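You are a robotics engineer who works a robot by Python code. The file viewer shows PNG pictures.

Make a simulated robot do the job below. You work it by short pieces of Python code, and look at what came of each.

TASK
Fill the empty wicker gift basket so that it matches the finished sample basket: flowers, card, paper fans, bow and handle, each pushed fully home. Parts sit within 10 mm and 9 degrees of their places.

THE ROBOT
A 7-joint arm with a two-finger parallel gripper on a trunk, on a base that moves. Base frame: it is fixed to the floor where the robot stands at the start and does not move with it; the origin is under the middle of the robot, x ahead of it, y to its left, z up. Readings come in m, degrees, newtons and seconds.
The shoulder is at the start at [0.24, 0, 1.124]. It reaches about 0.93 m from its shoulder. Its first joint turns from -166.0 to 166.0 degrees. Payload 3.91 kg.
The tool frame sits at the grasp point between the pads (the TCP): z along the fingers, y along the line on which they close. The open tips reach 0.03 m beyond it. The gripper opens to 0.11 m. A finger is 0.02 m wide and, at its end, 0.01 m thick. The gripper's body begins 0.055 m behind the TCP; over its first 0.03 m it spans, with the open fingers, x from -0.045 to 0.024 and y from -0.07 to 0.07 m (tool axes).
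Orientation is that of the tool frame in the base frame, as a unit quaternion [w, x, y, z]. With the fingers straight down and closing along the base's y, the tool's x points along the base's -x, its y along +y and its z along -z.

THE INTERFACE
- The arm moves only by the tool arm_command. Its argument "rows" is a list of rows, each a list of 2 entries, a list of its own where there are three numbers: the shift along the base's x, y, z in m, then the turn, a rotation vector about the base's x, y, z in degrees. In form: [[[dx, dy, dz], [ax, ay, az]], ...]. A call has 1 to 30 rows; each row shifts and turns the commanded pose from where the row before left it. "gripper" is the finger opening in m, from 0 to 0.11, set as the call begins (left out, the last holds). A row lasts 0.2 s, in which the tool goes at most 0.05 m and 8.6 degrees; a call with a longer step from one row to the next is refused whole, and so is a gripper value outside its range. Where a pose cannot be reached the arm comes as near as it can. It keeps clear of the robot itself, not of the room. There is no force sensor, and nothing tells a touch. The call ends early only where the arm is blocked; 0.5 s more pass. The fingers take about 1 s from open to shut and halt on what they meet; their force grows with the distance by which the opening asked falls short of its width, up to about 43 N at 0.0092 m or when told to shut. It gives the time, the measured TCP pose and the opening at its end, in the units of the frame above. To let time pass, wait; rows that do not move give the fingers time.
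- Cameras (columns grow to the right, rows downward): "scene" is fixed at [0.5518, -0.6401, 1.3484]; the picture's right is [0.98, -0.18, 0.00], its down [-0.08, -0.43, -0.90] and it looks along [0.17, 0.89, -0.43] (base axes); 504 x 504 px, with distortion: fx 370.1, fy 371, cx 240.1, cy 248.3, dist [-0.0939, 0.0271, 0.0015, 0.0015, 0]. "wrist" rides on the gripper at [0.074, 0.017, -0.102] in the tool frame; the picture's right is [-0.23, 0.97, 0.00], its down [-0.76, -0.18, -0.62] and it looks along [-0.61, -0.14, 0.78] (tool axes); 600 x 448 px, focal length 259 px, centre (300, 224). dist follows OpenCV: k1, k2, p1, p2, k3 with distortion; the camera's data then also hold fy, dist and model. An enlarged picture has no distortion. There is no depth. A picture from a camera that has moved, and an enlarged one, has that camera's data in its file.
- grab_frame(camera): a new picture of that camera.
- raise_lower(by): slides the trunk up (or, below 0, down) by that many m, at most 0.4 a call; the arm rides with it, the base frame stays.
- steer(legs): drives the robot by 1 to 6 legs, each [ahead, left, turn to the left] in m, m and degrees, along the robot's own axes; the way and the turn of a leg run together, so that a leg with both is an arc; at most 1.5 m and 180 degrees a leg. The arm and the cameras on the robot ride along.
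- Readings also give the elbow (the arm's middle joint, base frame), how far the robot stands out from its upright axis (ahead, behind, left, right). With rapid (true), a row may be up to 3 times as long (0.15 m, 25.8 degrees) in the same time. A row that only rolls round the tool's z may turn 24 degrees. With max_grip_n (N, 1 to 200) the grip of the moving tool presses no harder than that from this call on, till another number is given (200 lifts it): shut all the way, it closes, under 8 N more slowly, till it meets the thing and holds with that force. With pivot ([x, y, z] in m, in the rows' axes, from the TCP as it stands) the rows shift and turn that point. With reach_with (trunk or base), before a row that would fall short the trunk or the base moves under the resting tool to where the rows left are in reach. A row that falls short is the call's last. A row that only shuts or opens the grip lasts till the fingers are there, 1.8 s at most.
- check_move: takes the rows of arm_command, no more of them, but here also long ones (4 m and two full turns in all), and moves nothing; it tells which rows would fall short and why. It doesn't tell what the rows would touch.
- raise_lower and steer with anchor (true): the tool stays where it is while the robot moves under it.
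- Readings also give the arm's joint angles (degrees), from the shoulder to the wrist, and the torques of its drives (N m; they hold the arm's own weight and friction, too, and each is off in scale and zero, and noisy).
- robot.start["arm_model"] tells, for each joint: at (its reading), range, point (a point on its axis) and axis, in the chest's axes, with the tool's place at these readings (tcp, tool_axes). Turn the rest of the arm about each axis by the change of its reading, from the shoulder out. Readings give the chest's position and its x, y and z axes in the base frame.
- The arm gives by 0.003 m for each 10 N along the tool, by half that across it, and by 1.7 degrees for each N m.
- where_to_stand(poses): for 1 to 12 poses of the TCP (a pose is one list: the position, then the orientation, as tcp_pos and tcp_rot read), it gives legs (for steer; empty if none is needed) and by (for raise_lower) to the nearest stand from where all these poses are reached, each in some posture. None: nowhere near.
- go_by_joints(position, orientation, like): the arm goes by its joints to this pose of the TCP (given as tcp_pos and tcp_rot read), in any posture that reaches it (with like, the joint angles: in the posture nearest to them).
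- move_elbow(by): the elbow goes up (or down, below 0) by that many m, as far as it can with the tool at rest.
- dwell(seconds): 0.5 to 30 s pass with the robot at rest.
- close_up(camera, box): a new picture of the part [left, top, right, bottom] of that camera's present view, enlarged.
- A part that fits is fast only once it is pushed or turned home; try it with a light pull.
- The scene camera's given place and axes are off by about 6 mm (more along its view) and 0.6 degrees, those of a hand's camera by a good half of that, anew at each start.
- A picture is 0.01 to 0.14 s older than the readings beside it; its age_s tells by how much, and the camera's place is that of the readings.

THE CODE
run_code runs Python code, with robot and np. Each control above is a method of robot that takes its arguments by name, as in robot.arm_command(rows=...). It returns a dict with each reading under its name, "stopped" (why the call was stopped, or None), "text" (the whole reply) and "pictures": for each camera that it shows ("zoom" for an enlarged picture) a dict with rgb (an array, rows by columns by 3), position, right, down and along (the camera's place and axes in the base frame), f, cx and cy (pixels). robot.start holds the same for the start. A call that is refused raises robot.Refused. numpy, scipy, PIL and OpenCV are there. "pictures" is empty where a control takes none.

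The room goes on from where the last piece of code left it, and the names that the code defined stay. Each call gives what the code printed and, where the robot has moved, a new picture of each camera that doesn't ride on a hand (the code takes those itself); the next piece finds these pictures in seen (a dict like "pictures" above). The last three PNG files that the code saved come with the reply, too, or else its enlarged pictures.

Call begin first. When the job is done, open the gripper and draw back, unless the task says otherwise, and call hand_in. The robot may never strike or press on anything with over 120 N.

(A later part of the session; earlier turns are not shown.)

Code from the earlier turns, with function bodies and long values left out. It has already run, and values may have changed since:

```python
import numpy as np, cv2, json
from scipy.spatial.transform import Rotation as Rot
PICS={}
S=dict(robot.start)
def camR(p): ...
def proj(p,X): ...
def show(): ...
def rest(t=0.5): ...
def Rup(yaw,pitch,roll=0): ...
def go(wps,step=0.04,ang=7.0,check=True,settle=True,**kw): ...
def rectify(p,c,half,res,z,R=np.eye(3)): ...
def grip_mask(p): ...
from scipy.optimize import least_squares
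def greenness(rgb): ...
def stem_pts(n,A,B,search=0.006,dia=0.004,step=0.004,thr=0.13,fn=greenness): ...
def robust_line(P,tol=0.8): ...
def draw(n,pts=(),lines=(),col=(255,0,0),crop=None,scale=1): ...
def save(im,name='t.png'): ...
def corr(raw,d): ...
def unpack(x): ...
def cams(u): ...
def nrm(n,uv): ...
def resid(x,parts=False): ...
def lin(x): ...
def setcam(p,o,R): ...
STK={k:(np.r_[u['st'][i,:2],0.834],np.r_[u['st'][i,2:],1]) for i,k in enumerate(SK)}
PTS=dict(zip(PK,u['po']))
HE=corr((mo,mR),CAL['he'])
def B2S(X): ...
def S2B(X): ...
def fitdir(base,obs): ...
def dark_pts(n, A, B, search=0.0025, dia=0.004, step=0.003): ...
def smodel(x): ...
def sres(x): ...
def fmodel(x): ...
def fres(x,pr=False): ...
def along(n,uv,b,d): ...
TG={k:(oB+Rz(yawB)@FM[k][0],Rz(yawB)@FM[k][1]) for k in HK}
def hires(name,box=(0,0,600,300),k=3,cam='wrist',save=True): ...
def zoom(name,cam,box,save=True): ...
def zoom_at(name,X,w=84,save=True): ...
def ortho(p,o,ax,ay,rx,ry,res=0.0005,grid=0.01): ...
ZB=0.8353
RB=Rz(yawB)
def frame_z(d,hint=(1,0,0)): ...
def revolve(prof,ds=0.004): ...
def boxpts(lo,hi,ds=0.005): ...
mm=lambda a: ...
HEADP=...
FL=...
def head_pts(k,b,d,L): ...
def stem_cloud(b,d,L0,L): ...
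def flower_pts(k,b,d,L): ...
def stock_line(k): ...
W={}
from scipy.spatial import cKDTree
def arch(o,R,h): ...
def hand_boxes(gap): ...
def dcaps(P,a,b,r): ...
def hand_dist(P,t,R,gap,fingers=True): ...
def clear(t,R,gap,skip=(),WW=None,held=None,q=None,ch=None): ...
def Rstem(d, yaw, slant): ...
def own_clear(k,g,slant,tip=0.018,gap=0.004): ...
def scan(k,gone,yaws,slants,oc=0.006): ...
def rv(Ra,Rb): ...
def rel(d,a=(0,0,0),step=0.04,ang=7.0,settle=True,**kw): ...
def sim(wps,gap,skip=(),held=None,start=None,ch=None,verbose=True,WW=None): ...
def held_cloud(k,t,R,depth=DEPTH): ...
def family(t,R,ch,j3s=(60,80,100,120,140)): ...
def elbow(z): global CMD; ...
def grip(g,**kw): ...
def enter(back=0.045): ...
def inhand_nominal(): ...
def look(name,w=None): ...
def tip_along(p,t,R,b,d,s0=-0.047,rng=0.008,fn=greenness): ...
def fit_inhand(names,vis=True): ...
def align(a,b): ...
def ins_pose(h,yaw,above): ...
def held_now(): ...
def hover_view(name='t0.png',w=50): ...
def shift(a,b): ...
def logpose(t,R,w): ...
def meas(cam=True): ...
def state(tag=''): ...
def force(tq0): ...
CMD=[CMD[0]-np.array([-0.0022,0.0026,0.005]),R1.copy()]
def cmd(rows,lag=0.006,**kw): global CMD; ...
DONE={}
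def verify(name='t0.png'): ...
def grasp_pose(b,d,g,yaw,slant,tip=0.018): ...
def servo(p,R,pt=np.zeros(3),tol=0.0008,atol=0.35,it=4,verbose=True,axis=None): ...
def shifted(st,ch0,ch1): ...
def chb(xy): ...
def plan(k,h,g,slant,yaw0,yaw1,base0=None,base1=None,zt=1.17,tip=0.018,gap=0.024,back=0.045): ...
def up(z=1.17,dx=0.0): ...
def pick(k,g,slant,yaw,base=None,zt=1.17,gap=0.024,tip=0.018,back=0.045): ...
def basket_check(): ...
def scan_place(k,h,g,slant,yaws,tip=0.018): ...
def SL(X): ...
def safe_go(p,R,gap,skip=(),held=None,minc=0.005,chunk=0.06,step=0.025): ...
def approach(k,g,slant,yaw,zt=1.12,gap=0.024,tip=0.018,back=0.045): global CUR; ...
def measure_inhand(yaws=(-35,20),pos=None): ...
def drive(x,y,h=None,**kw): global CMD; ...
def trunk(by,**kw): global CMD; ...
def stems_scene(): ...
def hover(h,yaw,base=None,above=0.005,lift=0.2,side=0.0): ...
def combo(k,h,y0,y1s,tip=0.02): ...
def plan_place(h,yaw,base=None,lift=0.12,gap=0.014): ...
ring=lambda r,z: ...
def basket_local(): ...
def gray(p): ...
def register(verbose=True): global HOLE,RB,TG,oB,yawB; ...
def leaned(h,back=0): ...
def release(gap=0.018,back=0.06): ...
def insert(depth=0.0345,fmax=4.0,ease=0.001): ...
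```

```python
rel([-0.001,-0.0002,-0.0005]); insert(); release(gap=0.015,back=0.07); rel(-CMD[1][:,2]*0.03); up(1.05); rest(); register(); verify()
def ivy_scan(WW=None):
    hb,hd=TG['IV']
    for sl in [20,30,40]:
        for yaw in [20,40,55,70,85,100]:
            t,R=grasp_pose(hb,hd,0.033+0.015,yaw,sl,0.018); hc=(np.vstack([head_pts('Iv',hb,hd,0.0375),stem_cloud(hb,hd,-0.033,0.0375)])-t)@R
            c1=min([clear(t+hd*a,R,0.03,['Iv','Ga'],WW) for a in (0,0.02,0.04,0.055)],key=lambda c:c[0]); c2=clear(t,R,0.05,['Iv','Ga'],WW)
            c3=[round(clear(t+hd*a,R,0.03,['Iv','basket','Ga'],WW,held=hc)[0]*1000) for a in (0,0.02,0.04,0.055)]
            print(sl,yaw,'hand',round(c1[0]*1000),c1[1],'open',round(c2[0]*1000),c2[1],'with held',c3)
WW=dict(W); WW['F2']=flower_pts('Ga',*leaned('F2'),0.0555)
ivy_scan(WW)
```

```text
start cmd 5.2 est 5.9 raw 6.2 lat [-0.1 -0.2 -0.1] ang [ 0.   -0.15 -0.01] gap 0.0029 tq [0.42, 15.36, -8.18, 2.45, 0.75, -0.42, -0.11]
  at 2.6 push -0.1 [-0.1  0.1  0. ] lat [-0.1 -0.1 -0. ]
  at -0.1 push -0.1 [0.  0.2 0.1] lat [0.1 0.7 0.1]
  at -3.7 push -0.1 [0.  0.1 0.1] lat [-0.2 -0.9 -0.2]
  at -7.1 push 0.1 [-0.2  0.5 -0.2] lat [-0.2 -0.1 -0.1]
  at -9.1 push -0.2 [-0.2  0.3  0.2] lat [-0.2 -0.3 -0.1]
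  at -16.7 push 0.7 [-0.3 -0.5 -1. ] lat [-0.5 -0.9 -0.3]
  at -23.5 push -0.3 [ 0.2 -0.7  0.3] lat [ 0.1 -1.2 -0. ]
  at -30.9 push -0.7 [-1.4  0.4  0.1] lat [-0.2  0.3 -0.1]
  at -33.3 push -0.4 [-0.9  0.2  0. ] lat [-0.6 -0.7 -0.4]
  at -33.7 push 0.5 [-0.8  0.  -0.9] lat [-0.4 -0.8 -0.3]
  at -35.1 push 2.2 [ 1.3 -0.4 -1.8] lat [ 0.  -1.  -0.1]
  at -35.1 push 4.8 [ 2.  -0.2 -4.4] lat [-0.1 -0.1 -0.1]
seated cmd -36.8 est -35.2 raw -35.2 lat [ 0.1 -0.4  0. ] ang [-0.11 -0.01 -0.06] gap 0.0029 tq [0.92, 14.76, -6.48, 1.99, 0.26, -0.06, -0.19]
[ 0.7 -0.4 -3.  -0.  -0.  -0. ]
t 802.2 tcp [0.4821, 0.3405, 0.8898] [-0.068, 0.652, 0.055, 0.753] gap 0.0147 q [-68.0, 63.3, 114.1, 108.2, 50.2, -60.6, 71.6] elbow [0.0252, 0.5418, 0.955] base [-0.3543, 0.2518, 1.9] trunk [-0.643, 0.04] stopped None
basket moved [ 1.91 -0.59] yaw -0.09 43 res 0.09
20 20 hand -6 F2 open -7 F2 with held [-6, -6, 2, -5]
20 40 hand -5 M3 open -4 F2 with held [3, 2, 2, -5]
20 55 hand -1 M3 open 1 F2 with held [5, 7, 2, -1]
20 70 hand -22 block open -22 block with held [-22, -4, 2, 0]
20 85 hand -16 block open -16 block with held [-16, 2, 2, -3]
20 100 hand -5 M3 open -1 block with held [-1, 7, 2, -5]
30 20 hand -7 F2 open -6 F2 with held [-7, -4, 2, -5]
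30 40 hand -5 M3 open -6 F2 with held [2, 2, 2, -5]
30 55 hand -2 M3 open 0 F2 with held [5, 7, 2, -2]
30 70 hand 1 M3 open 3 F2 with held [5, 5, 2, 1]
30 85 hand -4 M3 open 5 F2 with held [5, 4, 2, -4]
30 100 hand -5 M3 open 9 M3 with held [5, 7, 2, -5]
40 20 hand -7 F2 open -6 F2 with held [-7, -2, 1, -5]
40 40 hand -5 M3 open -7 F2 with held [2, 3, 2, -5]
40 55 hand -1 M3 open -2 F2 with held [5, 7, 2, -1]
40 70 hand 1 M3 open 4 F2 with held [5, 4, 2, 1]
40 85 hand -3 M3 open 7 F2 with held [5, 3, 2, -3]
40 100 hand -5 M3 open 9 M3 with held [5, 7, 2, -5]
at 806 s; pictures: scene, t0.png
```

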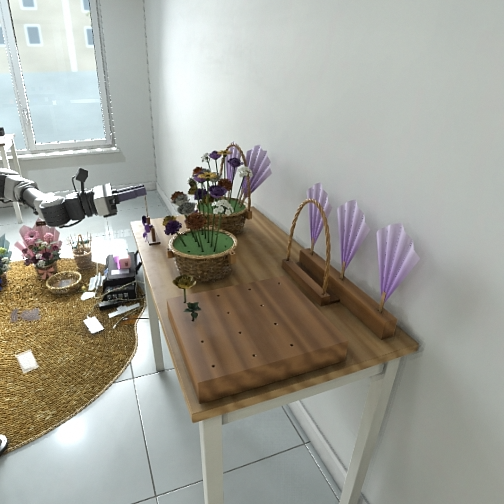

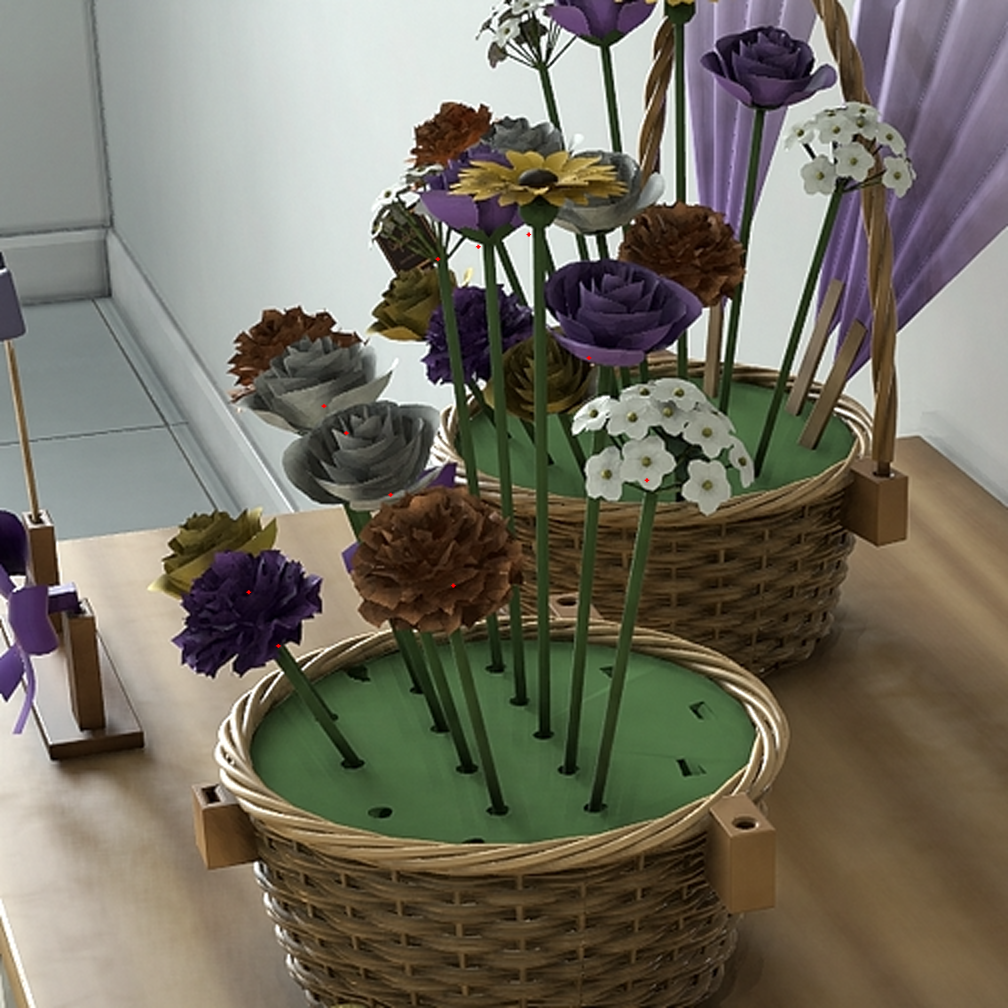

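```python
b,d=stock_line('Iv')
for sl in [20,30]:
    print(sl,[(y,[round(clear(*grasp_pose(b,d,0.034,y,sl,0.016),gp,['Iv'])[0]*1000) for gp in (0.056,0.064)]) for y in [0,10,20,30,40]])
ivy_scan()
ims=[rectify(n,b,0.035,0.00012,ZB+0.032) for n in ['C2','C3']]
save(np.hstack(ims),'t0.png')
```

```text
20 [(0, [8, 5]), (10, [12, 9]), (20, [16, 14]), (30, [18, 15]), (40, [18, 16])]
30 [(0, [6, 2]), (10, [10, 7]), (20, [14, 11]), (30, [18, 16]), (40, [18, 17])]
20 20 hand -5 M3 open 2 M3 with held [2, 4, 2, -5]
20 40 hand -5 M3 open 13 M3 with held [5, 7, 2, -5]
20 55 hand -1 M3 open 6 block with held [5, 7, 2, -1]
20 70 hand -22 block open -22 block with held [-22, -4, 2, 0]
20 85 hand -16 block open -16 block with held [-16, 2, 2, -3]
20 100 hand -5 M3 open -1 block with held [-1, 7, 2, -5]
30 20 hand -5 M3 open 2 M3 with held [2, 3, 2, -5]
30 40 hand -5 M3 open 12 M3 with held [5, 7, 2, -5]
30 55 hand -2 M3 open 20 M3 with held [5, 7, 2, -2]
30 70 hand 1 M3 open 17 block with held [5, 7, 2, 1]
30 85 hand -4 M3 open 17 M3 with held [5, 7, 2, -4]
30 100 hand -5 M3 open 9 M3 with held [5, 7, 2, -5]
40 20 hand -5 M3 open 2 M3 with held [2, 3, 1, -5]
40 40 hand -5 M3 open 12 M3 with held [5, 7, 2, -5]
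40 55 hand -1 M3 open 20 M3 with held [5, 7, 2, -1]
40 70 hand 1 M3 open 20 basket with held [5, 7, 2, 1]
40 85 hand -3 M3 open 17 basket with held [5, 7, 2, -3]
40 100 hand -5 M3 open 9 M3 with held [5, 7, 2, -5]
at 806 s; pictures: t0.png
```

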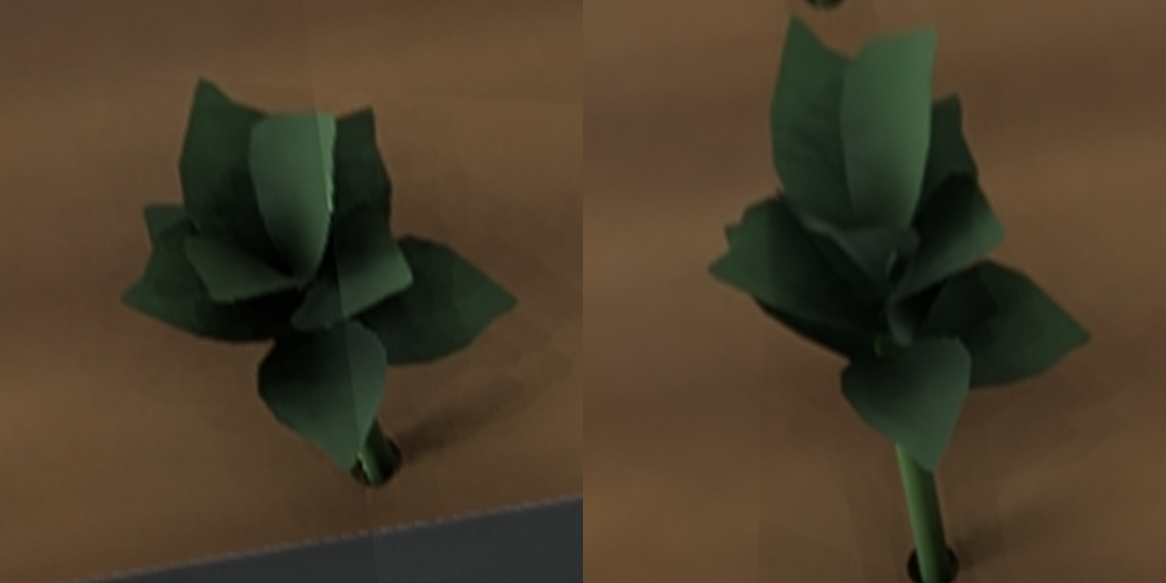

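```python
drive(-0.32,0.02)
approach('Iv',0.032,30,25,zt=1.0,gap=0.062,tip=0.014)
p=zoom('g0','wrist',[200,100,400,260],False); b,d=stock_line('Iv'); im0=draw(p,[proj(p,b)[0]],lines=[proj(p,[b,b+d*0.045])])
enter(); p=zoom('g1','wrist',[200,100,400,260],False); im1=draw(p,[proj(p,b)[0]],lines=[proj(p,[b,b+d*0.045])])
for g_ in [0.05,0.04,0.03,0.02,0.01]:
    grip(g_,max_grip_n=6); print(g_,S['finger_gap'])
    if S['finger_gap']>g_+0.002: break
p=zoom('g2','wrist',[200,100,400,260],False); save(np.hstack([im0,im1,p['rgb']]),'t0.png')
zoom_at('t1',b+d*0.02,60);
```

```text
t 809.2 tcp [0.4871, 0.1089, 1.0504] [-0.068, 0.652, 0.055, 0.753] gap 0.0147 q [-71.1, 75.2, 100.9, 127.1, 27.2, -65.4, 87.1] elbow [0.0539, 0.348, 1.0283] base [-0.3164, 0.0223, 1.9] trunk [-0.643, 0.039] stopped None
  least clearance 23 Ga
  servo 2 [0.2 0.7 0.7] [ 0.11  0.   -0.18]
t 815.8 tcp [0.532, 0.0173, 0.8962] [-0.108, 0.845, 0.189, 0.488] gap 0.0627 q [-44.6, 68.1, 94.2, 108.9, -8.0, -89.6, 93.9] elbow [0.1757, 0.2459, 0.9905] base [-0.3164, 0.0223, 1.9] trunk [-0.643, 0.039] stopped None
  servo 2 [-0.8 -1.5 -0.9] [-0.05 -0.03 -0.25]
0.05 0.0494
0.04 0.0422
at 823 s; pictures: scene, t0.png, t1.png
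```

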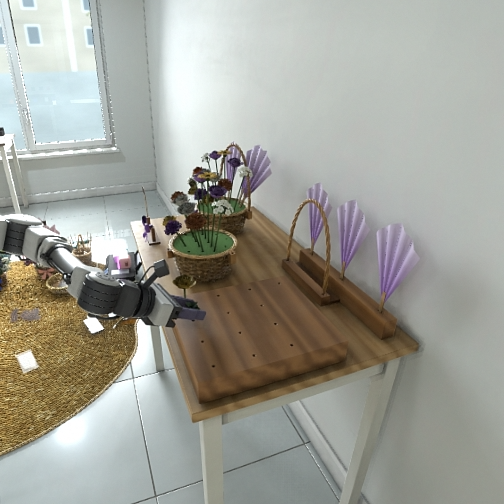

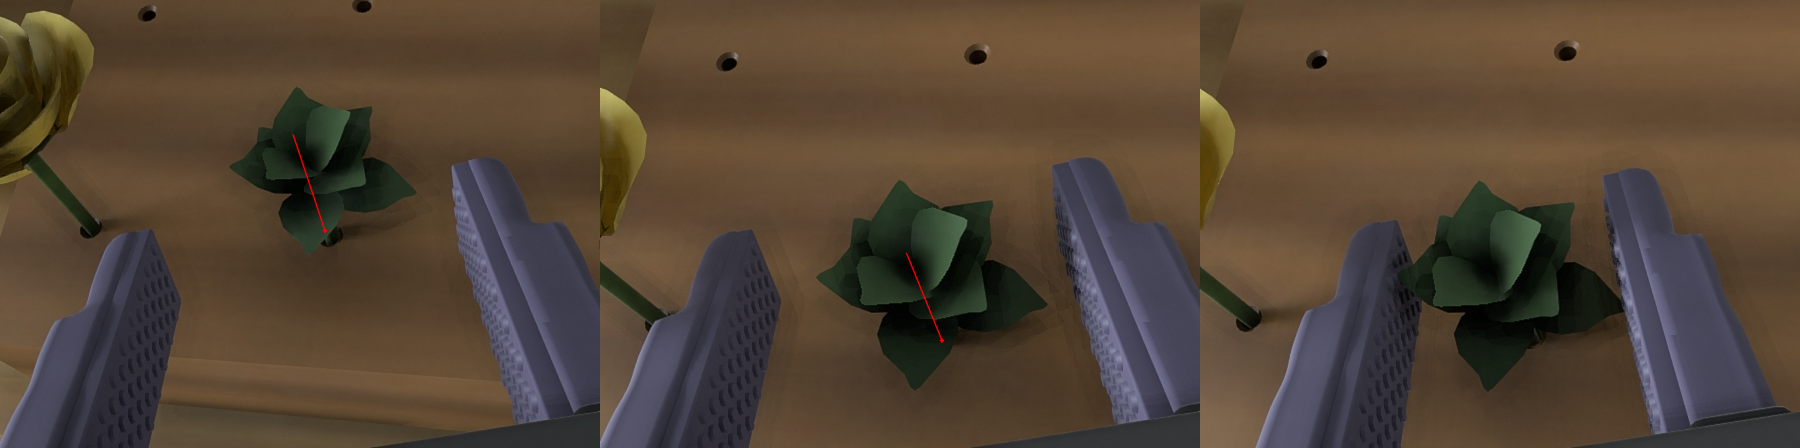

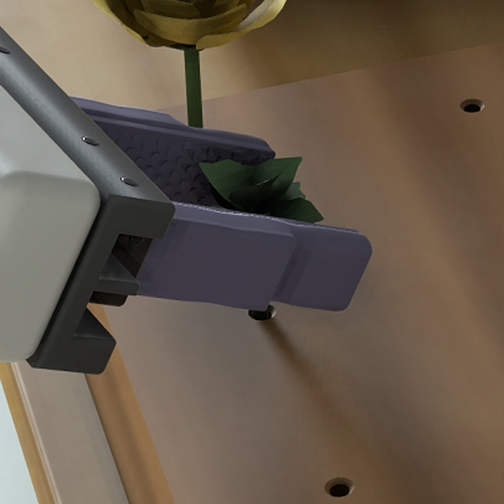

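```python
t,R=meas(); print((t-CMD[0])*1000,(t-CUR['t'])*1000,S['joint torques'])
grip(0.052); print(S['finger_gap']); tq0=np.array(S['joint torques'])
rel(CMD[1][:,1]*0.0028); t,R=meas(); print('in tool axes',(R.T@(t-CUR['t'])*1000).round(1))
pa=zoom('g1','wrist',[200,100,400,260],False)
grip(0.03,max_grip_n=10); rest(); print(S['finger_gap'],force(tq0).round(1)); CUR['grasp']=meas(); print('in tool axes',(R.T@(CUR['grasp'][0]-CUR['t'])*1000).round(1))
pb=zoom('g2','wrist',[200,100,400,260],False)
for i in range(3):
    rel([0,0,0.006],step=0.003); F=force(tq0); print(S['finger_gap'],F.round(1))
    if np.linalg.norm(F[:3])>6: break
pc=zoom('g3','wrist',[200,100,400,260],False); save(np.hstack([pa['rgb'],pb['rgb'],pc['rgb']]),'t0.png')
```

```text
[ 1.1192 -1.7881  0.2216] [ 0.6695 -1.0103  0.5089] [-2.29, 17.1, -8.08, 0.48, 0.92, -0.87, -0.1]
0.0524
in tool axes [0.6 1.7 0.4]
0.0414 [-0.   0.1  0.1 -0.   0.  -0. ]
in tool axes [1.1 2.4 0.6]
0.0414 [-1.   0.9  1.   0.1  0.  -0. ]
0.0408 [-1.8  1.3  2.7  0.   0.  -0.1]
0.0409 [-1.6  1.3  1.9  0.1  0.  -0. ]
at 832 s; pictures: scene, t0.png
```

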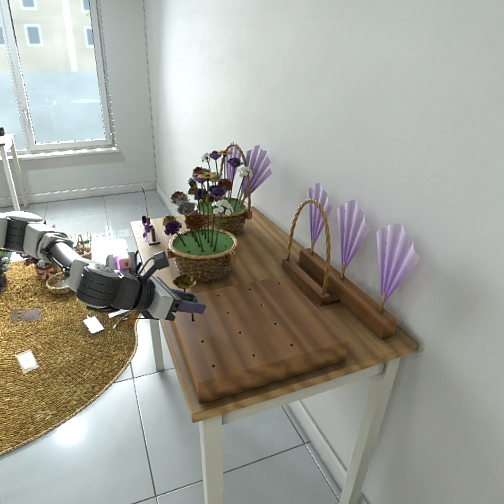

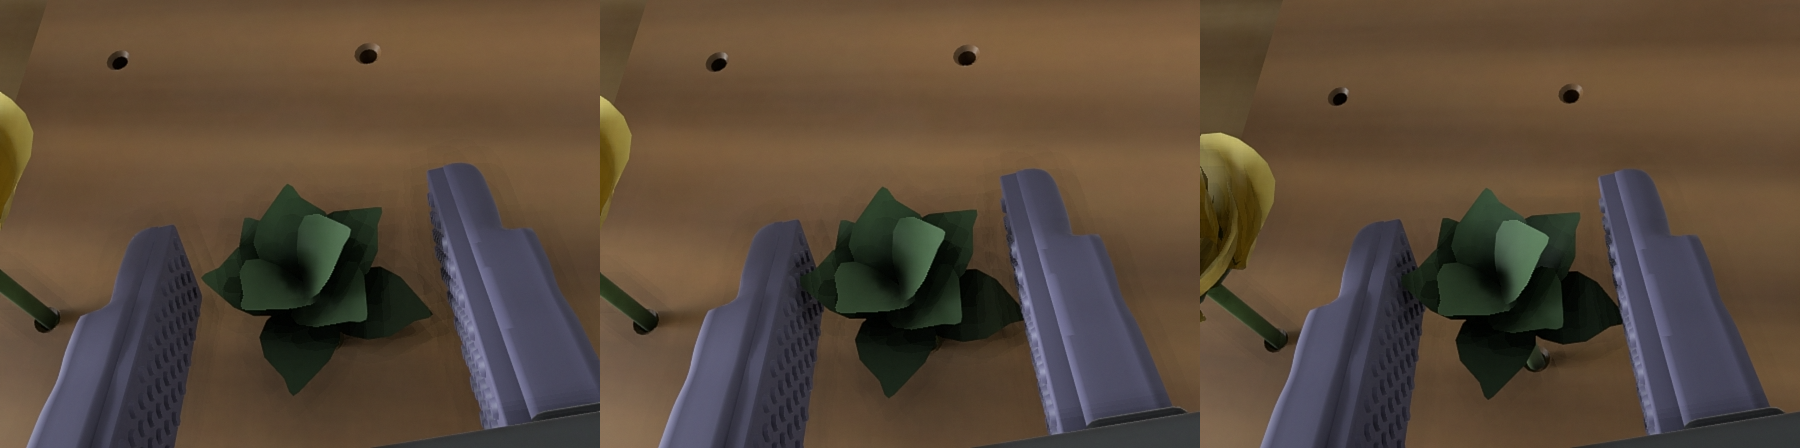

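```python
ims=[]
for i in range(7):
    rel([0,0,0.006],step=0.003); F=force(tq0); print(S['finger_gap'],F.round(1))
    if i in (1,4,6): ims.append(zoom('g3','wrist',[200,100,400,260],False)['rgb'])
    if np.linalg.norm(F[:3])>7 or S['finger_gap']<0.036: break
save(np.hstack(ims),'t0.png'); zoom_at('t1',b+d*0.04,70);
```

```text
0.0408 [-0.3  2.1  0.9  0.1  0.  -0.1]
0.0408 [ 0.3  1.   0.5  0.1  0.1 -0. ]
0.0408 [ 0.4  0.4  0.2  0.   0.1 -0. ]
0.0408 [ 0.9  0.7 -0.4  0.   0.  -0. ]
0.0408 [ 1.2  1.9  0.7  0.1  0.1 -0. ]
0.0408 [ 1.1  0.2  0.  -0.   0.1 -0. ]
0.0408 [ 1.7  0.1 -0.3 -0.   0.1  0. ]
at 840 s; pictures: scene, t0.png, t1.png
```

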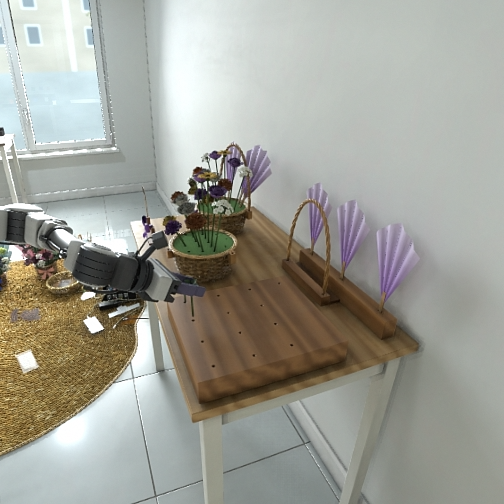

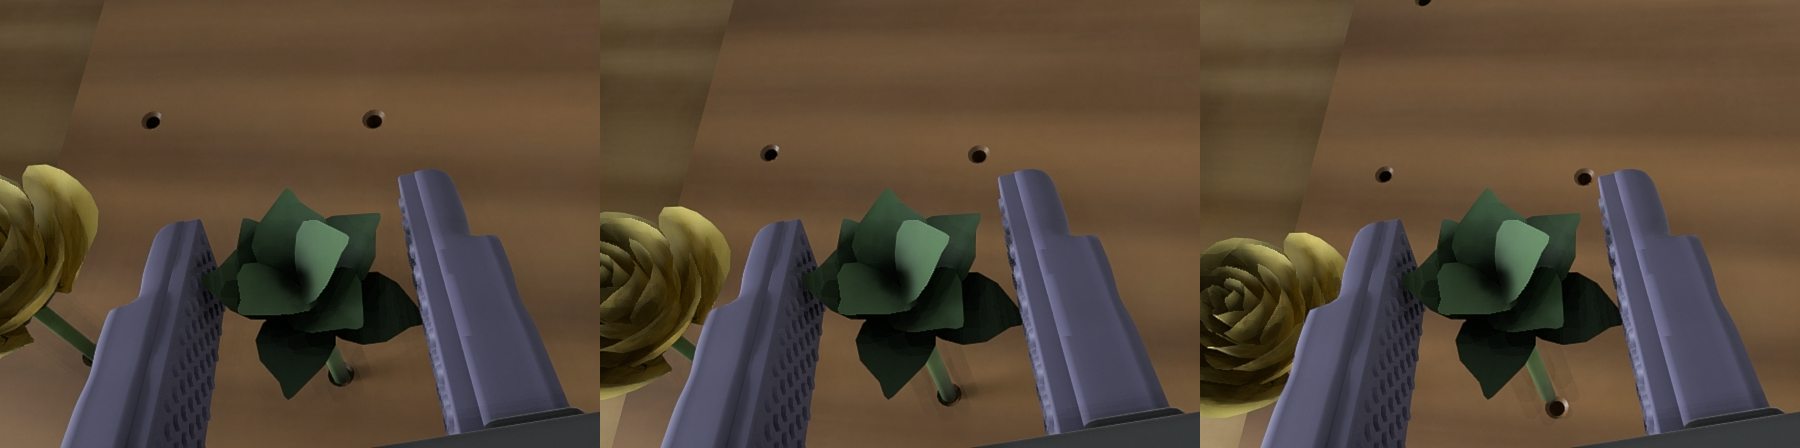

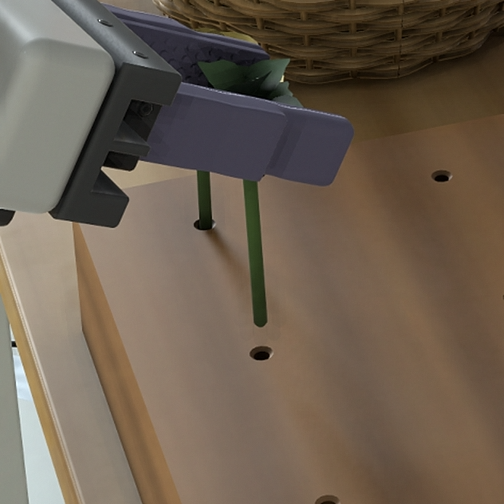

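```python
W.pop('Iv',None)
def fit_free(names,wr=None,smax=0.012):
    b0,d0=inhand_nominal(); F=frame_z(d0,(0,1,0)); obs=[]
    for n in names+([wr] if wr else []):
        p=PICS[n]; t,R=p['hand']; P=robust_line(stem_pts(p,t+R@(b0-d0*0.044),t+R@(b0+d0*(smax if n!=wr else -0.015)),search=0.007,step=0.002),0.6)
        if P is not None: obs.append((n,P))
    def line(x): 
        d=d0+F[:,0]*x[2]+F[:,1]*x[3]; return b0+F[:,0]*x[0]+F[:,1]*x[1],d/np.linalg.norm(d)
    def er(n,P,b,d):
        p=PICS[n]; t,R=p['hand']; N=np.cross(t+R@b-p['position'],R@d)@camR(p)
        return nrm(n,P[:,:2])@N/np.hypot(N[0],N[1])*np.linalg.norm(t+R@(b-d*0.02)-p['position']),N
    def res(x):
        b,d=line(x); r=[]
        for n,P in obs:
            e,_=er(n,P,b,d); r.append(np.r_[e.mean()/(0.0003 if n==wr else 0.0005),(e-e.mean())/0.0001/np.sqrt(len(e)/6)])
        return np.concatenate(r)
    s=least_squares(res,np.zeros(4)); b,d=line(s.x); tips=[]
    for n,P in obs:
        p=PICS[n]; t,R=p['hand']; e,N=er(n,P,b,d); Nw=camR(p)@N/np.linalg.norm(N); st=tip_along(p,t,R,b+R.T@Nw*e.mean(),d)
        v=t+R@(b+d*st)-p['position']; v/=np.linalg.norm(v); c=abs(v@(R@d)); st2=st-0.002*(1/np.sqrt(1-c*c)-1)*-1; tips.append(st2)
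        print(n,len(P),'off %.2f'%(e.mean()*1000),'sd %.2f'%(e.std()*1000),'tip %.1f'%(st2*1000))
    CUR['b'],CUR['d'],CUR['stip']=b,d,np.median(tips)
    print('shift',(s.x[:2]*1000).round(2),'tilt',np.degrees(s.x[2:]).round(2),'dir',d,'tip',((b+d*CUR['stip'])*1000).round(1))
def wrist_hand(name,box):
    p=zoom(name,'wrist',box,False); q=dict(p); setcam(q,*HE); q['hand']=(np.zeros(3),np.eye(3)); PICS[name]=q; return q
rel([0,0,0.06],step=0.015)
for i,y in enumerate([30,0,-35]):
    go([([0.62,-0.14,1.03],Rup(y,30))],step=0.025,ang=5); look('m%d'%i)
    if i==0: wrist_hand('mw',[270,170,360,260])
fit_free(['m0','m1','m2'],'mw'); show()
p=PICS['mw']; b,d=CUR['b'],CUR['d']; save(draw(p,[proj(p,b+d*CUR['stip'])[0]],[proj(p,[b+d*CUR['stip'],b+d*0.03])]),'t0.png')
p=PICS['m1']; t,R=p['hand']; save(draw(p,[proj(p,t+R@(b+d*CUR['stip']))[0]],[proj(p,[t+R@(b+d*CUR['stip']),t+R@(b+d*0.03)])]),'t1.png')
```

```text
m0 25 off 0.18 sd 0.03 tip -48.9
m1 23 off 0.14 sd 0.01 tip -48.8
m2 22 off -0.25 sd 0.06 tip -48.7
mw 14 off -0.07 sd 0.02 tip -48.8
shift [-0.02 -0.72] tilt [ 0.83 -1.52] dir [ 0.8523  0.0187 -0.5227] tip [-70.8  -4.1  54.3]
t 848.9 tcp [0.6204, -0.1414, 1.0302] [0.149, 0.827, -0.259, 0.477] gap 0.0407 q [-35.3, 81.7, 80.7, 90.3, -60.0, -42.5, 155.1] elbow [0.228, 0.2176, 1.0797] base [-0.3164, 0.0223, 1.9] trunk [-0.643, 0.039] stopped None
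at 849 s; pictures: scene, t0.png, t1.png
```

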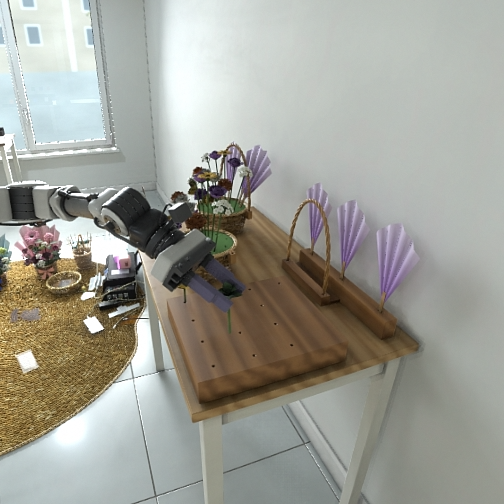

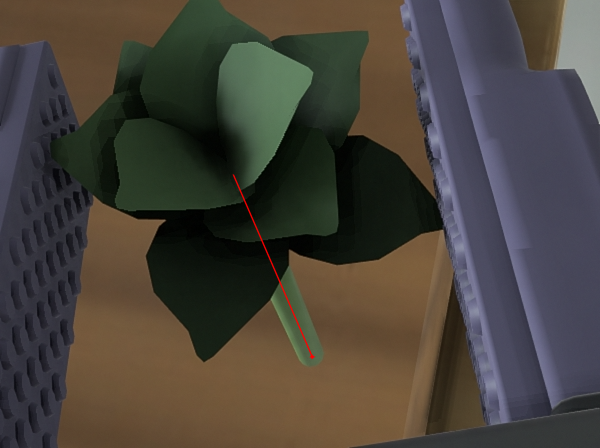

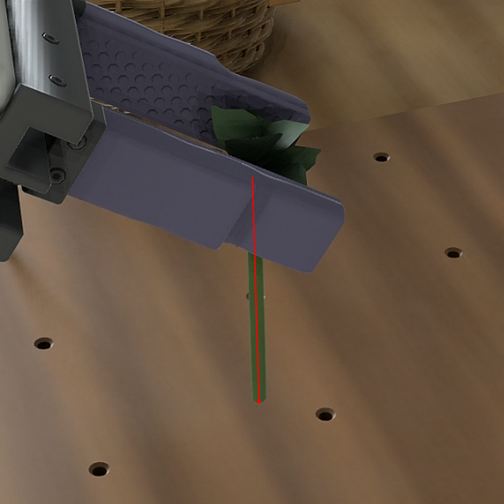

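```python
HEADP['ivy']=mm([(3,-1),(24,0),(19,14),(12,25),(0,25)])
def ivy_pose(yaw,s,theta,off=(0,0,0)):
    hb,hd=TG['IV']; t,R,tipT=ins_pose('IV',yaw,s); tipW=hb+hd*s+np.array(off); ax=np.cross([0,0,1.],hd); ax/=np.linalg.norm(ax)
    R=Rot.from_rotvec(ax*theta,degrees=True).as_matrix()@R; return tipW-R@tipT,R,tipT
def each(t,R,gap,held=None,keys=None):
    o={}
    for k in (keys or W):
        a=hand_dist(W[k],t,R,gap); b_=cKDTree(t+held@R.T).query(W[k],distance_upper_bound=0.05)[0].min() if held is not None else 1
        if min(a,b_)<0.02: o[k]=(round(a*1000),round(min(b_,0.05)*1000))
    return o
hc=held_now(); hb,hd=TG['IV']; out=np.r_[hd[:2],0]/np.linalg.norm(hd[:2])
for yaw in [40,48,55]:
    print('yaw',yaw)
    for s_,th,off in [(0.02,12,out*0.04),(0.02,12,out*0.015),(0.018,12,0*out),(0.01,10,0*out),(0.004,6,0*out),(0.0,3,0*out),(-0.003,0,0*out),(-0.02,0,0*out),(-0.034,0,0*out)]:
        t,R,_=ivy_pose(yaw,s_,th,off); print('  ',s_,th,each(t,R,0.041,hc))
    print('  open',each(t,R,0.054),each(t-R[:,2]*0.03,R,0.054),each(t-R[:,2]*0.06,R,0.054))
```

```text
yaw 40
   0.02 12 {'Ga': (-13, 46)}
   0.02 12 {'basket': (50, 13), 'Ga': (-12, 50), 'M3': (8, 16)}
   0.018 12 {'basket': (50, 8), 'Ga': (-10, 50), 'M3': (0, 9)}
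   0.01 10 {'basket': (50, 4), 'Ga': (-8, 50), 'M3': (7, 11)}
   0.004 6 {'basket': (50, 4), 'Ga': (-4, 50), 'M3': (11, 10)}
   0.0 3 {'basket': (50, 2), 'Ga': (-1, 50), 'M3': (9, 10)}
   -0.003 0 {'basket': (49, 2), 'Ga': (4, 50), 'M3': (5, 6)}
   -0.02 0 {'basket': (32, 2), 'Ga': (4, 50), 'M3': (4, 4)}
   -0.034 0 {'basket': (18, 1), 'Ga': (7, 50), 'M3': (3, 3)}
  open {'basket': (19, 50), 'Ga': (7, 50), 'M3': (9, 50)} {'Ga': (3, 50)} {'Ga': (3, 50)}
yaw 48
   0.02 12 {'Ga': (-15, 46)}
   0.02 12 {'basket': (50, 13), 'Ga': (-16, 50), 'M3': (12, 16)}
   0.018 12 {'basket': (50, 8), 'Ga': (-15, 50), 'M3': (4, 9)}
   0.01 10 {'basket': (50, 4), 'Ga': (-14, 50), 'M3': (9, 11)}
   0.004 6 {'basket': (50, 4), 'Ga': (-9, 50), 'M3': (13, 10)}
   0.0 3 {'basket': (50, 2), 'Ga': (-6, 50), 'M3': (12, 10)}
   -0.003 0 {'basket': (49, 1), 'Ga': (-1, 50), 'M3': (9, 6)}
   -0.02 0 {'basket': (33, 1), 'Ga': (-2, 50), 'M3': (8, 4)}
   -0.034 0 {'basket': (19, 1), 'Ga': (2, 50), 'M3': (7, 3)}
  open {'basket': (20, 50), 'Ga': (2, 50), 'M3': (13, 50)} {'Ga': (-13, 50)} {'Ga': (-15, 50)}
yaw 55
   0.02 12 {'Ga': (-13, 45)}
   0.02 12 {'basket': (50, 13), 'Ga': (-17, 50), 'M3': (15, 16)}
   0.018 12 {'basket': (50, 8), 'Ga': (-15, 50), 'M3': (6, 9)}
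   0.01 10 {'basket': (50, 4), 'Ga': (-14, 50), 'M3': (11, 11)}
   0.004 6 {'basket': (50, 4), 'Ga': (-9, 50), 'M3': (15, 10)}
   0.0 3 {'basket': (50, 2), 'Ga': (-5, 50), 'M3': (16, 10)}
   -0.003 0 {'basket': (50, 1), 'Ga': (0, 50), 'M3': (13, 6)}
   -0.02 0 {'basket': (33, 2), 'Ga': (-8, 50), 'M3': (12, 4)}
   -0.034 0 {'basket': (20, 1), 'Ga': (-14, 50), 'M3': (11, 2)}
  open {'Ga': (-14, 50), 'M3': (17, 50)} {'Ga': (-19, 50)} {'Ga': (-24, 50)}
at 849 s; pictures: none, as the robot has not moved
```

```python
for yaw in [15,22,28,34]:
    print('yaw',yaw)
    for s_,th,off in [(0.015,12,out*0.04),(0.015,12,out*0.015),(0.012,12,out*0.004),(0.008,10,0*out),(0.004,6,0*out),(0.0,3,0*out),(-0.003,0,0*out),(-0.02,0,0*out),(-0.034,0,0*out)]:
        t,R,_=ivy_pose(yaw,s_,th,off); print('  ',s_,th,each(t,R,0.041,hc))
    print('  open',each(t,R,0.052),each(t-R[:,2]*0.03,R,0.052),each(t-R[:,2]*0.06,R,0.052))
```

```text
yaw 15
   0.015 12 {'Ga': (9, 46)}
   0.015 12 {'basket': (50, 8), 'Ga': (15, 50), 'M3': (4, 17)}
   0.012 12 {'basket': (50, 3), 'M3': (1, 14)}
   0.008 10 {'basket': (50, 4), 'M3': (3, 13)}
   0.004 6 {'basket': (50, 4), 'M3': (5, 10)}
   0.0 3 {'basket': (50, 2), 'M3': (0, 10)}
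   -0.003 0 {'basket': (47, 1), 'M3': (-2, 6)}
   -0.02 0 {'basket': (31, 2), 'M3': (-3, 4)}
   -0.034 0 {'basket': (17, 1), 'M3': (-5, 3)}
  open {'basket': (19, 50), 'M3': (-2, 50)} {'M3': (20, 50)} {}
yaw 22
   0.015 12 {'Ga': (0, 46)}
   0.015 12 {'basket': (50, 8), 'Ga': (7, 50), 'M3': (4, 18)}
   0.012 12 {'basket': (50, 3), 'Ga': (13, 50), 'M3': (2, 14)}
   0.008 10 {'basket': (50, 4), 'Ga': (18, 50), 'M3': (5, 13)}
   0.004 6 {'basket': (50, 4), 'M3': (6, 10)}
   0.0 3 {'basket': (50, 2), 'M3': (2, 10)}
   -0.003 0 {'basket': (48, 2), 'M3': (-1, 6)}
   -0.02 0 {'basket': (31, 2), 'M3': (-1, 4)}
   -0.034 0 {'basket': (17, 1), 'M3': (-3, 3)}
  open {'basket': (19, 50), 'M3': (0, 50)} {} {}
yaw 28
   0.015 12 {'Ga': (-7, 46)}
   0.015 12 {'basket': (50, 8), 'Ga': (1, 50), 'M3': (6, 17)}
   0.012 12 {'basket': (50, 4), 'Ga': (6, 50), 'M3': (3, 14)}
   0.008 10 {'basket': (50, 4), 'Ga': (11, 50), 'M3': (6, 13)}
   0.004 6 {'basket': (50, 4), 'Ga': (16, 50), 'M3': (8, 10)}
   0.0 3 {'basket': (50, 2), 'M3': (4, 10)}
   -0.003 0 {'basket': (48, 2), 'M3': (1, 6)}
   -0.02 0 {'basket': (31, 2), 'M3': (0, 4)}
   -0.034 0 {'basket': (17, 1), 'M3': (-1, 2)}
  open {'basket': (18, 50), 'M3': (3, 50)} {} {}
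yaw 34
   0.015 12 {'Ga': (-10, 46)}
   0.015 12 {'basket': (50, 8), 'Ga': (-7, 50), 'M3': (7, 17)}
   0.012 12 {'basket': (50, 4), 'Ga': (-3, 50), 'M3': (4, 14)}
   0.008 10 {'basket': (50, 4), 'Ga': (2, 50), 'M3': (7, 13)}
   0.004 6 {'basket': (50, 4), 'Ga': (7, 50), 'M3': (10, 10)}
   0.0 3 {'basket': (50, 2), 'Ga': (11, 50), 'M3': (7, 10)}
   -0.003 0 {'basket': (48, 2), 'Ga': (15, 50), 'M3': (3, 6)}
   -0.02 0 {'basket': (32, 2), 'Ga': (15, 50), 'M3': (1, 4)}
   -0.034 0 {'basket': (18, 1), 'Ga': (16, 50), 'M3': (1, 3)}
  open {'basket': (18, 50), 'Ga': (16, 50), 'M3': (5, 50)} {'Ga': (15, 50)} {'Ga': (15, 50)}
at 849 s; pictures: none, as the robot has not moved
```

```python
def add_stock():
    TG['sIv']=(np.r_[PTS['hIv'][:2],ZB],np.array([0,0,1.])); TG['sPC']=(np.r_[PTS['hPC'][:2],ZB],np.array([0,0,1.]))
add_stock(); CUR['h']='sIv'; hb,hd=TG['sIv']
t2,R1,tipT=ins_pose('sIv',25,0.005); hc=held_now()
safe_go(t2+hd*0.08,R1,0.041,held=hc,chunk=0.2); safe_go(t2+hd*0.01,R1,0.041,held=hc); rel(-hd*0.01); servo(t2,R1,tipT,axis=hd)
def wrist_view(name='t1.png',box=[270,170,360,260]):
    q=wrist_hand('mw',box); hb,hd=TG[CUR['h']]; t,R=meas(); b,d=CUR['b'],CUR['d']; tipT=b+d*CUR['stip']; above=(t+R@tipT-hb)@hd
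    im=draw(q,[proj(q,tipT-d*above)[0]],[proj(q,[tipT-d*above,b])],scale=1.5); uv=proj(q,R.T@(hb-t))[0]; cv2.circle(im,tuple(int(v) for v in (uv+0.5)*1.5),3,(0,255,255),-1); save(im,name)
hover_view(w=40); wrist_view()
```

```text
least clearance 50 None
  least clearance 17 block/held
  servo 1 [-0.4 -0.2  0. ] [0.04 0.04 0.07]
tip along 5.0 lateral [0.4 0.2 0. ] ang [ 0.04  0.04 -0.  ]
at 857 s; pictures: scene, t0.png, t1.png
```

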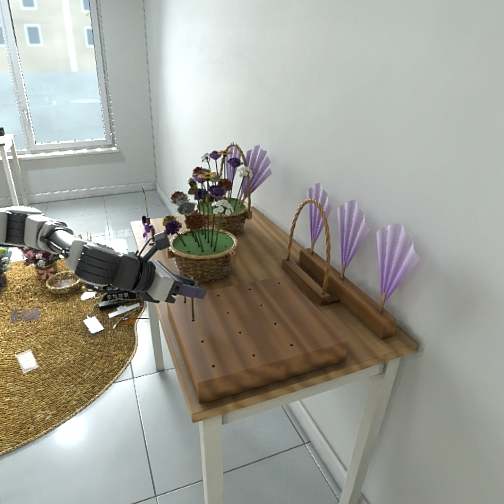

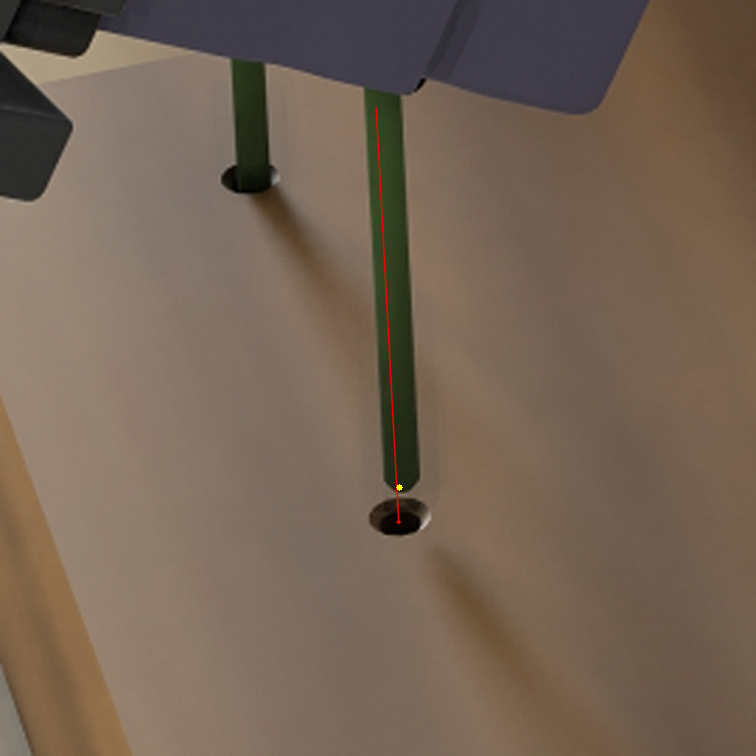

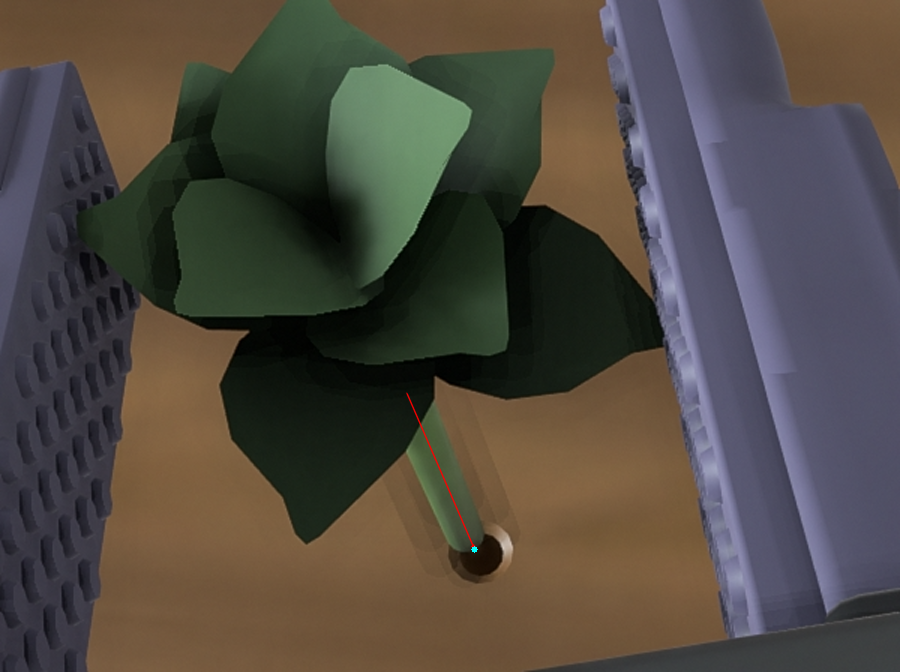

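```python
rel(CMD[1][:,1]*0.0008); insert(depth=0.0488,fmax=1.5)
grip(0.06); rel(-CMD[1][:,2]*0.06,step=0.015); W['Iv']=flower_pts('Iv',*stock_line('Iv'),FL['Iv'][1]); grip(0.024,max_grip_n=200)
up(0.97)
pick('Ga',0.022,18,5,zt=0.97,tip=0.02)
```

```text
start cmd 6.0 est 5.9 raw 6.4 lat [ 1.  -0.8  0. ] ang [-0.03 -0.02  0.  ] gap 0.0407 tq [0.06, 17.29, -8.14, 1.92, 0.85, 0.1, -0.15]
  at 2.9 push 0.1 [-0.  -0.1 -0.1] lat [ 0.3 -0.4  0. ]
  at -0.1 push 0.4 [-0.  -0.1 -0.4] lat [ 1.2 -0.6  0. ]
  at -3.2 push 0.0 [ 0.3 -0.2 -0. ] lat [ 1.1 -1.   0. ]
  at -6.5 push 0.0 [ 0.2 -0.  -0. ] lat [ 1.2 -1.   0. ]
  at -9.7 push 0.1 [ 0.1  0.  -0.1] lat [ 0.9 -0.7  0. ]
  at -15.2 push 0.1 [-0.1 -0.2 -0.1] lat [ 0.9 -1.1  0. ]
  at -22.2 push 0.1 [-0.3 -0.2 -0.1] lat [ 1.4 -1.3  0. ]
  at -30.0 push -0.8 [-0.3 -0.2  0.8] lat [ 1.3 -0.8  0. ]
  at -36.4 push 1.8 [-0.8  1.5 -1.8] lat [ 0.7 -0.8  0. ]
  at -43.4 push -0.1 [-1.   0.1  0.1] lat [ 0.3 -1.6  0. ]
  at -47.1 push 1.3 [ 0.4  0.4 -1.3] lat [ 1.2 -0.9  0. ]
  at -47.8 push 1.9 [-1.5  0.8 -1.9] lat [ 0.8 -0.7  0. ]
seated cmd -48.9 est -48.4 raw -48.8 lat [ 0.5 -0.6  0. ] ang [ 0.3   0.03 -0.  ] gap 0.0402 tq [-1.06, 16.74, -7.99, 1.21, 0.99, -0.45, 0.04]
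[-1.1  1.9 -0.3  0.2 -0.  -0. ]
  least clearance 23 block
  servo 1 [ 0.2  0.7 -0.7] [ 0.03  0.14 -0.21]
t 882.7 tcp [0.5029, 0.1083, 0.8795] [-0.03, 0.81, 0.035, 0.585] gap 0.0242 q [-72.8, 63.6, 104.9, 117.3, 7.2, -53.6, 104.4] elbow [0.0376, 0.3292, 0.9602] base [-0.3164, 0.0223, 1.9] trunk [-0.643, 0.039] stopped None
stem off (mm) 1.1 13
  servo 2 [ 0.7  0.6 -0. ] [ 0.08  0.13 -0.23]
gap 0.0027 [-0.7 -0.8  0. ] [ 0.   -0.12  0.21]
lift F [ 1.2  0.4 -0.4  0.  -0.  -0. ]
at 891 s; pictures: scene, t1.png
```

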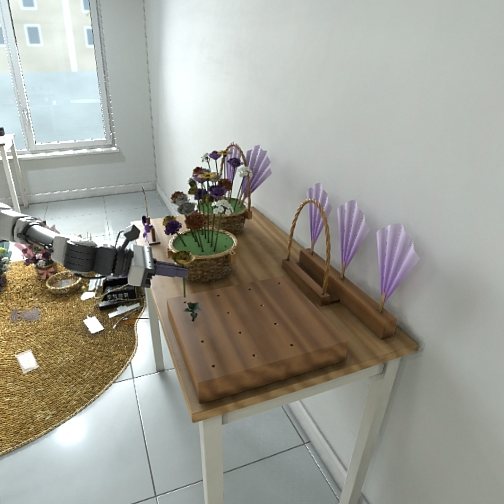

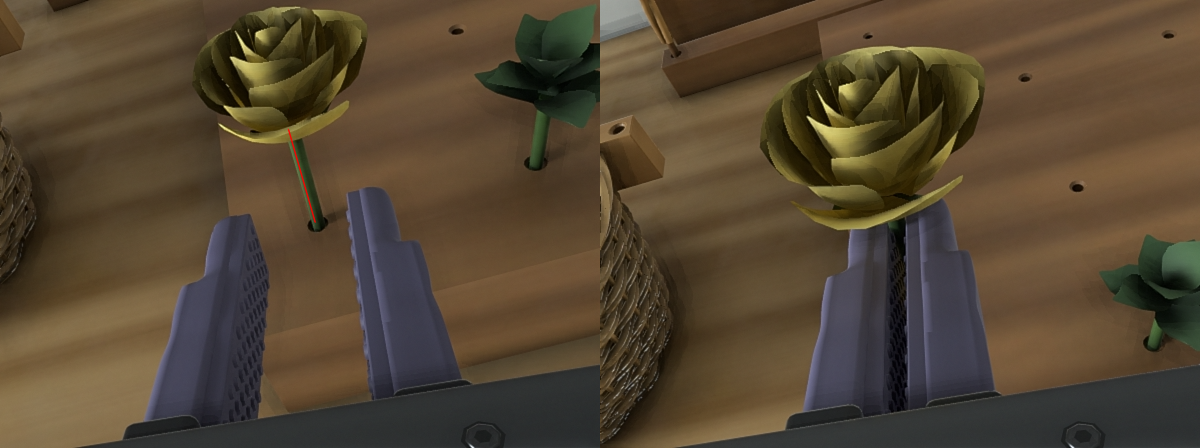

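```python
measure_inhand(yaws=(15,-25),pos=[0.60,-0.17,1.04])
TG['sPC']=(np.r_[PTS['hPC'][:2]+[0.0003,-0.0006],ZB],np.array([0,0,1.]))
hover('sPC',10,lift=0.06)
```

```text
m0 15 off 0.10 tip -47.6
m1 15 off -0.03 tip -47.7
shift [0.77 0.52] tilt [-0.05 -0.  ] grip pt [ 0.4 -0.7 21.3] dir [ 0.9517 -0.0007 -0.307 ] tip [-65.9  -0.6  42.6]
t 897.2 tcp [0.6006, -0.1723, 1.0412] [0.127, 0.789, -0.174, 0.575] gap 0.0027 q [-34.8, 82.7, 87.7, 100.1, -24.2, -43.1, 116.1] elbow [0.2281, 0.2144, 1.0853] base [-0.3164, 0.0223, 1.9] trunk [-0.643, 0.039] stopped None
  least clearance 50 None
  least clearance 50 None
  least clearance 27 block/held
  servo 1 [-0.3  0.5 -0.2] [-0.2  -0.03 -0.24]
  servo 4 [-0.1 -0.7  0.2] [-0.12 -0.02  0.22]
t 909.8 tcp [0.5865, -0.1136, 0.9188] [-0.051, 0.805, 0.067, 0.587] gap 0.0027 q [-29.2, 71.2, 95.7, 98.1, 1.7, -77.9, 91.2] elbow [0.227, 0.1743, 1.0094] base [-0.3164, 0.0223, 1.9] trunk [-0.643, 0.039] stopped None
tip along 4.8 lateral [0.1 0.7 0. ] ang [-0.12 -0.02  0.  ]
scene: stem off axis -0.4 mm along [ 0.99 -0.11  0.  ] slope 0.04 deg 22
at 910 s; pictures: scene, t1.png, t0.png
```

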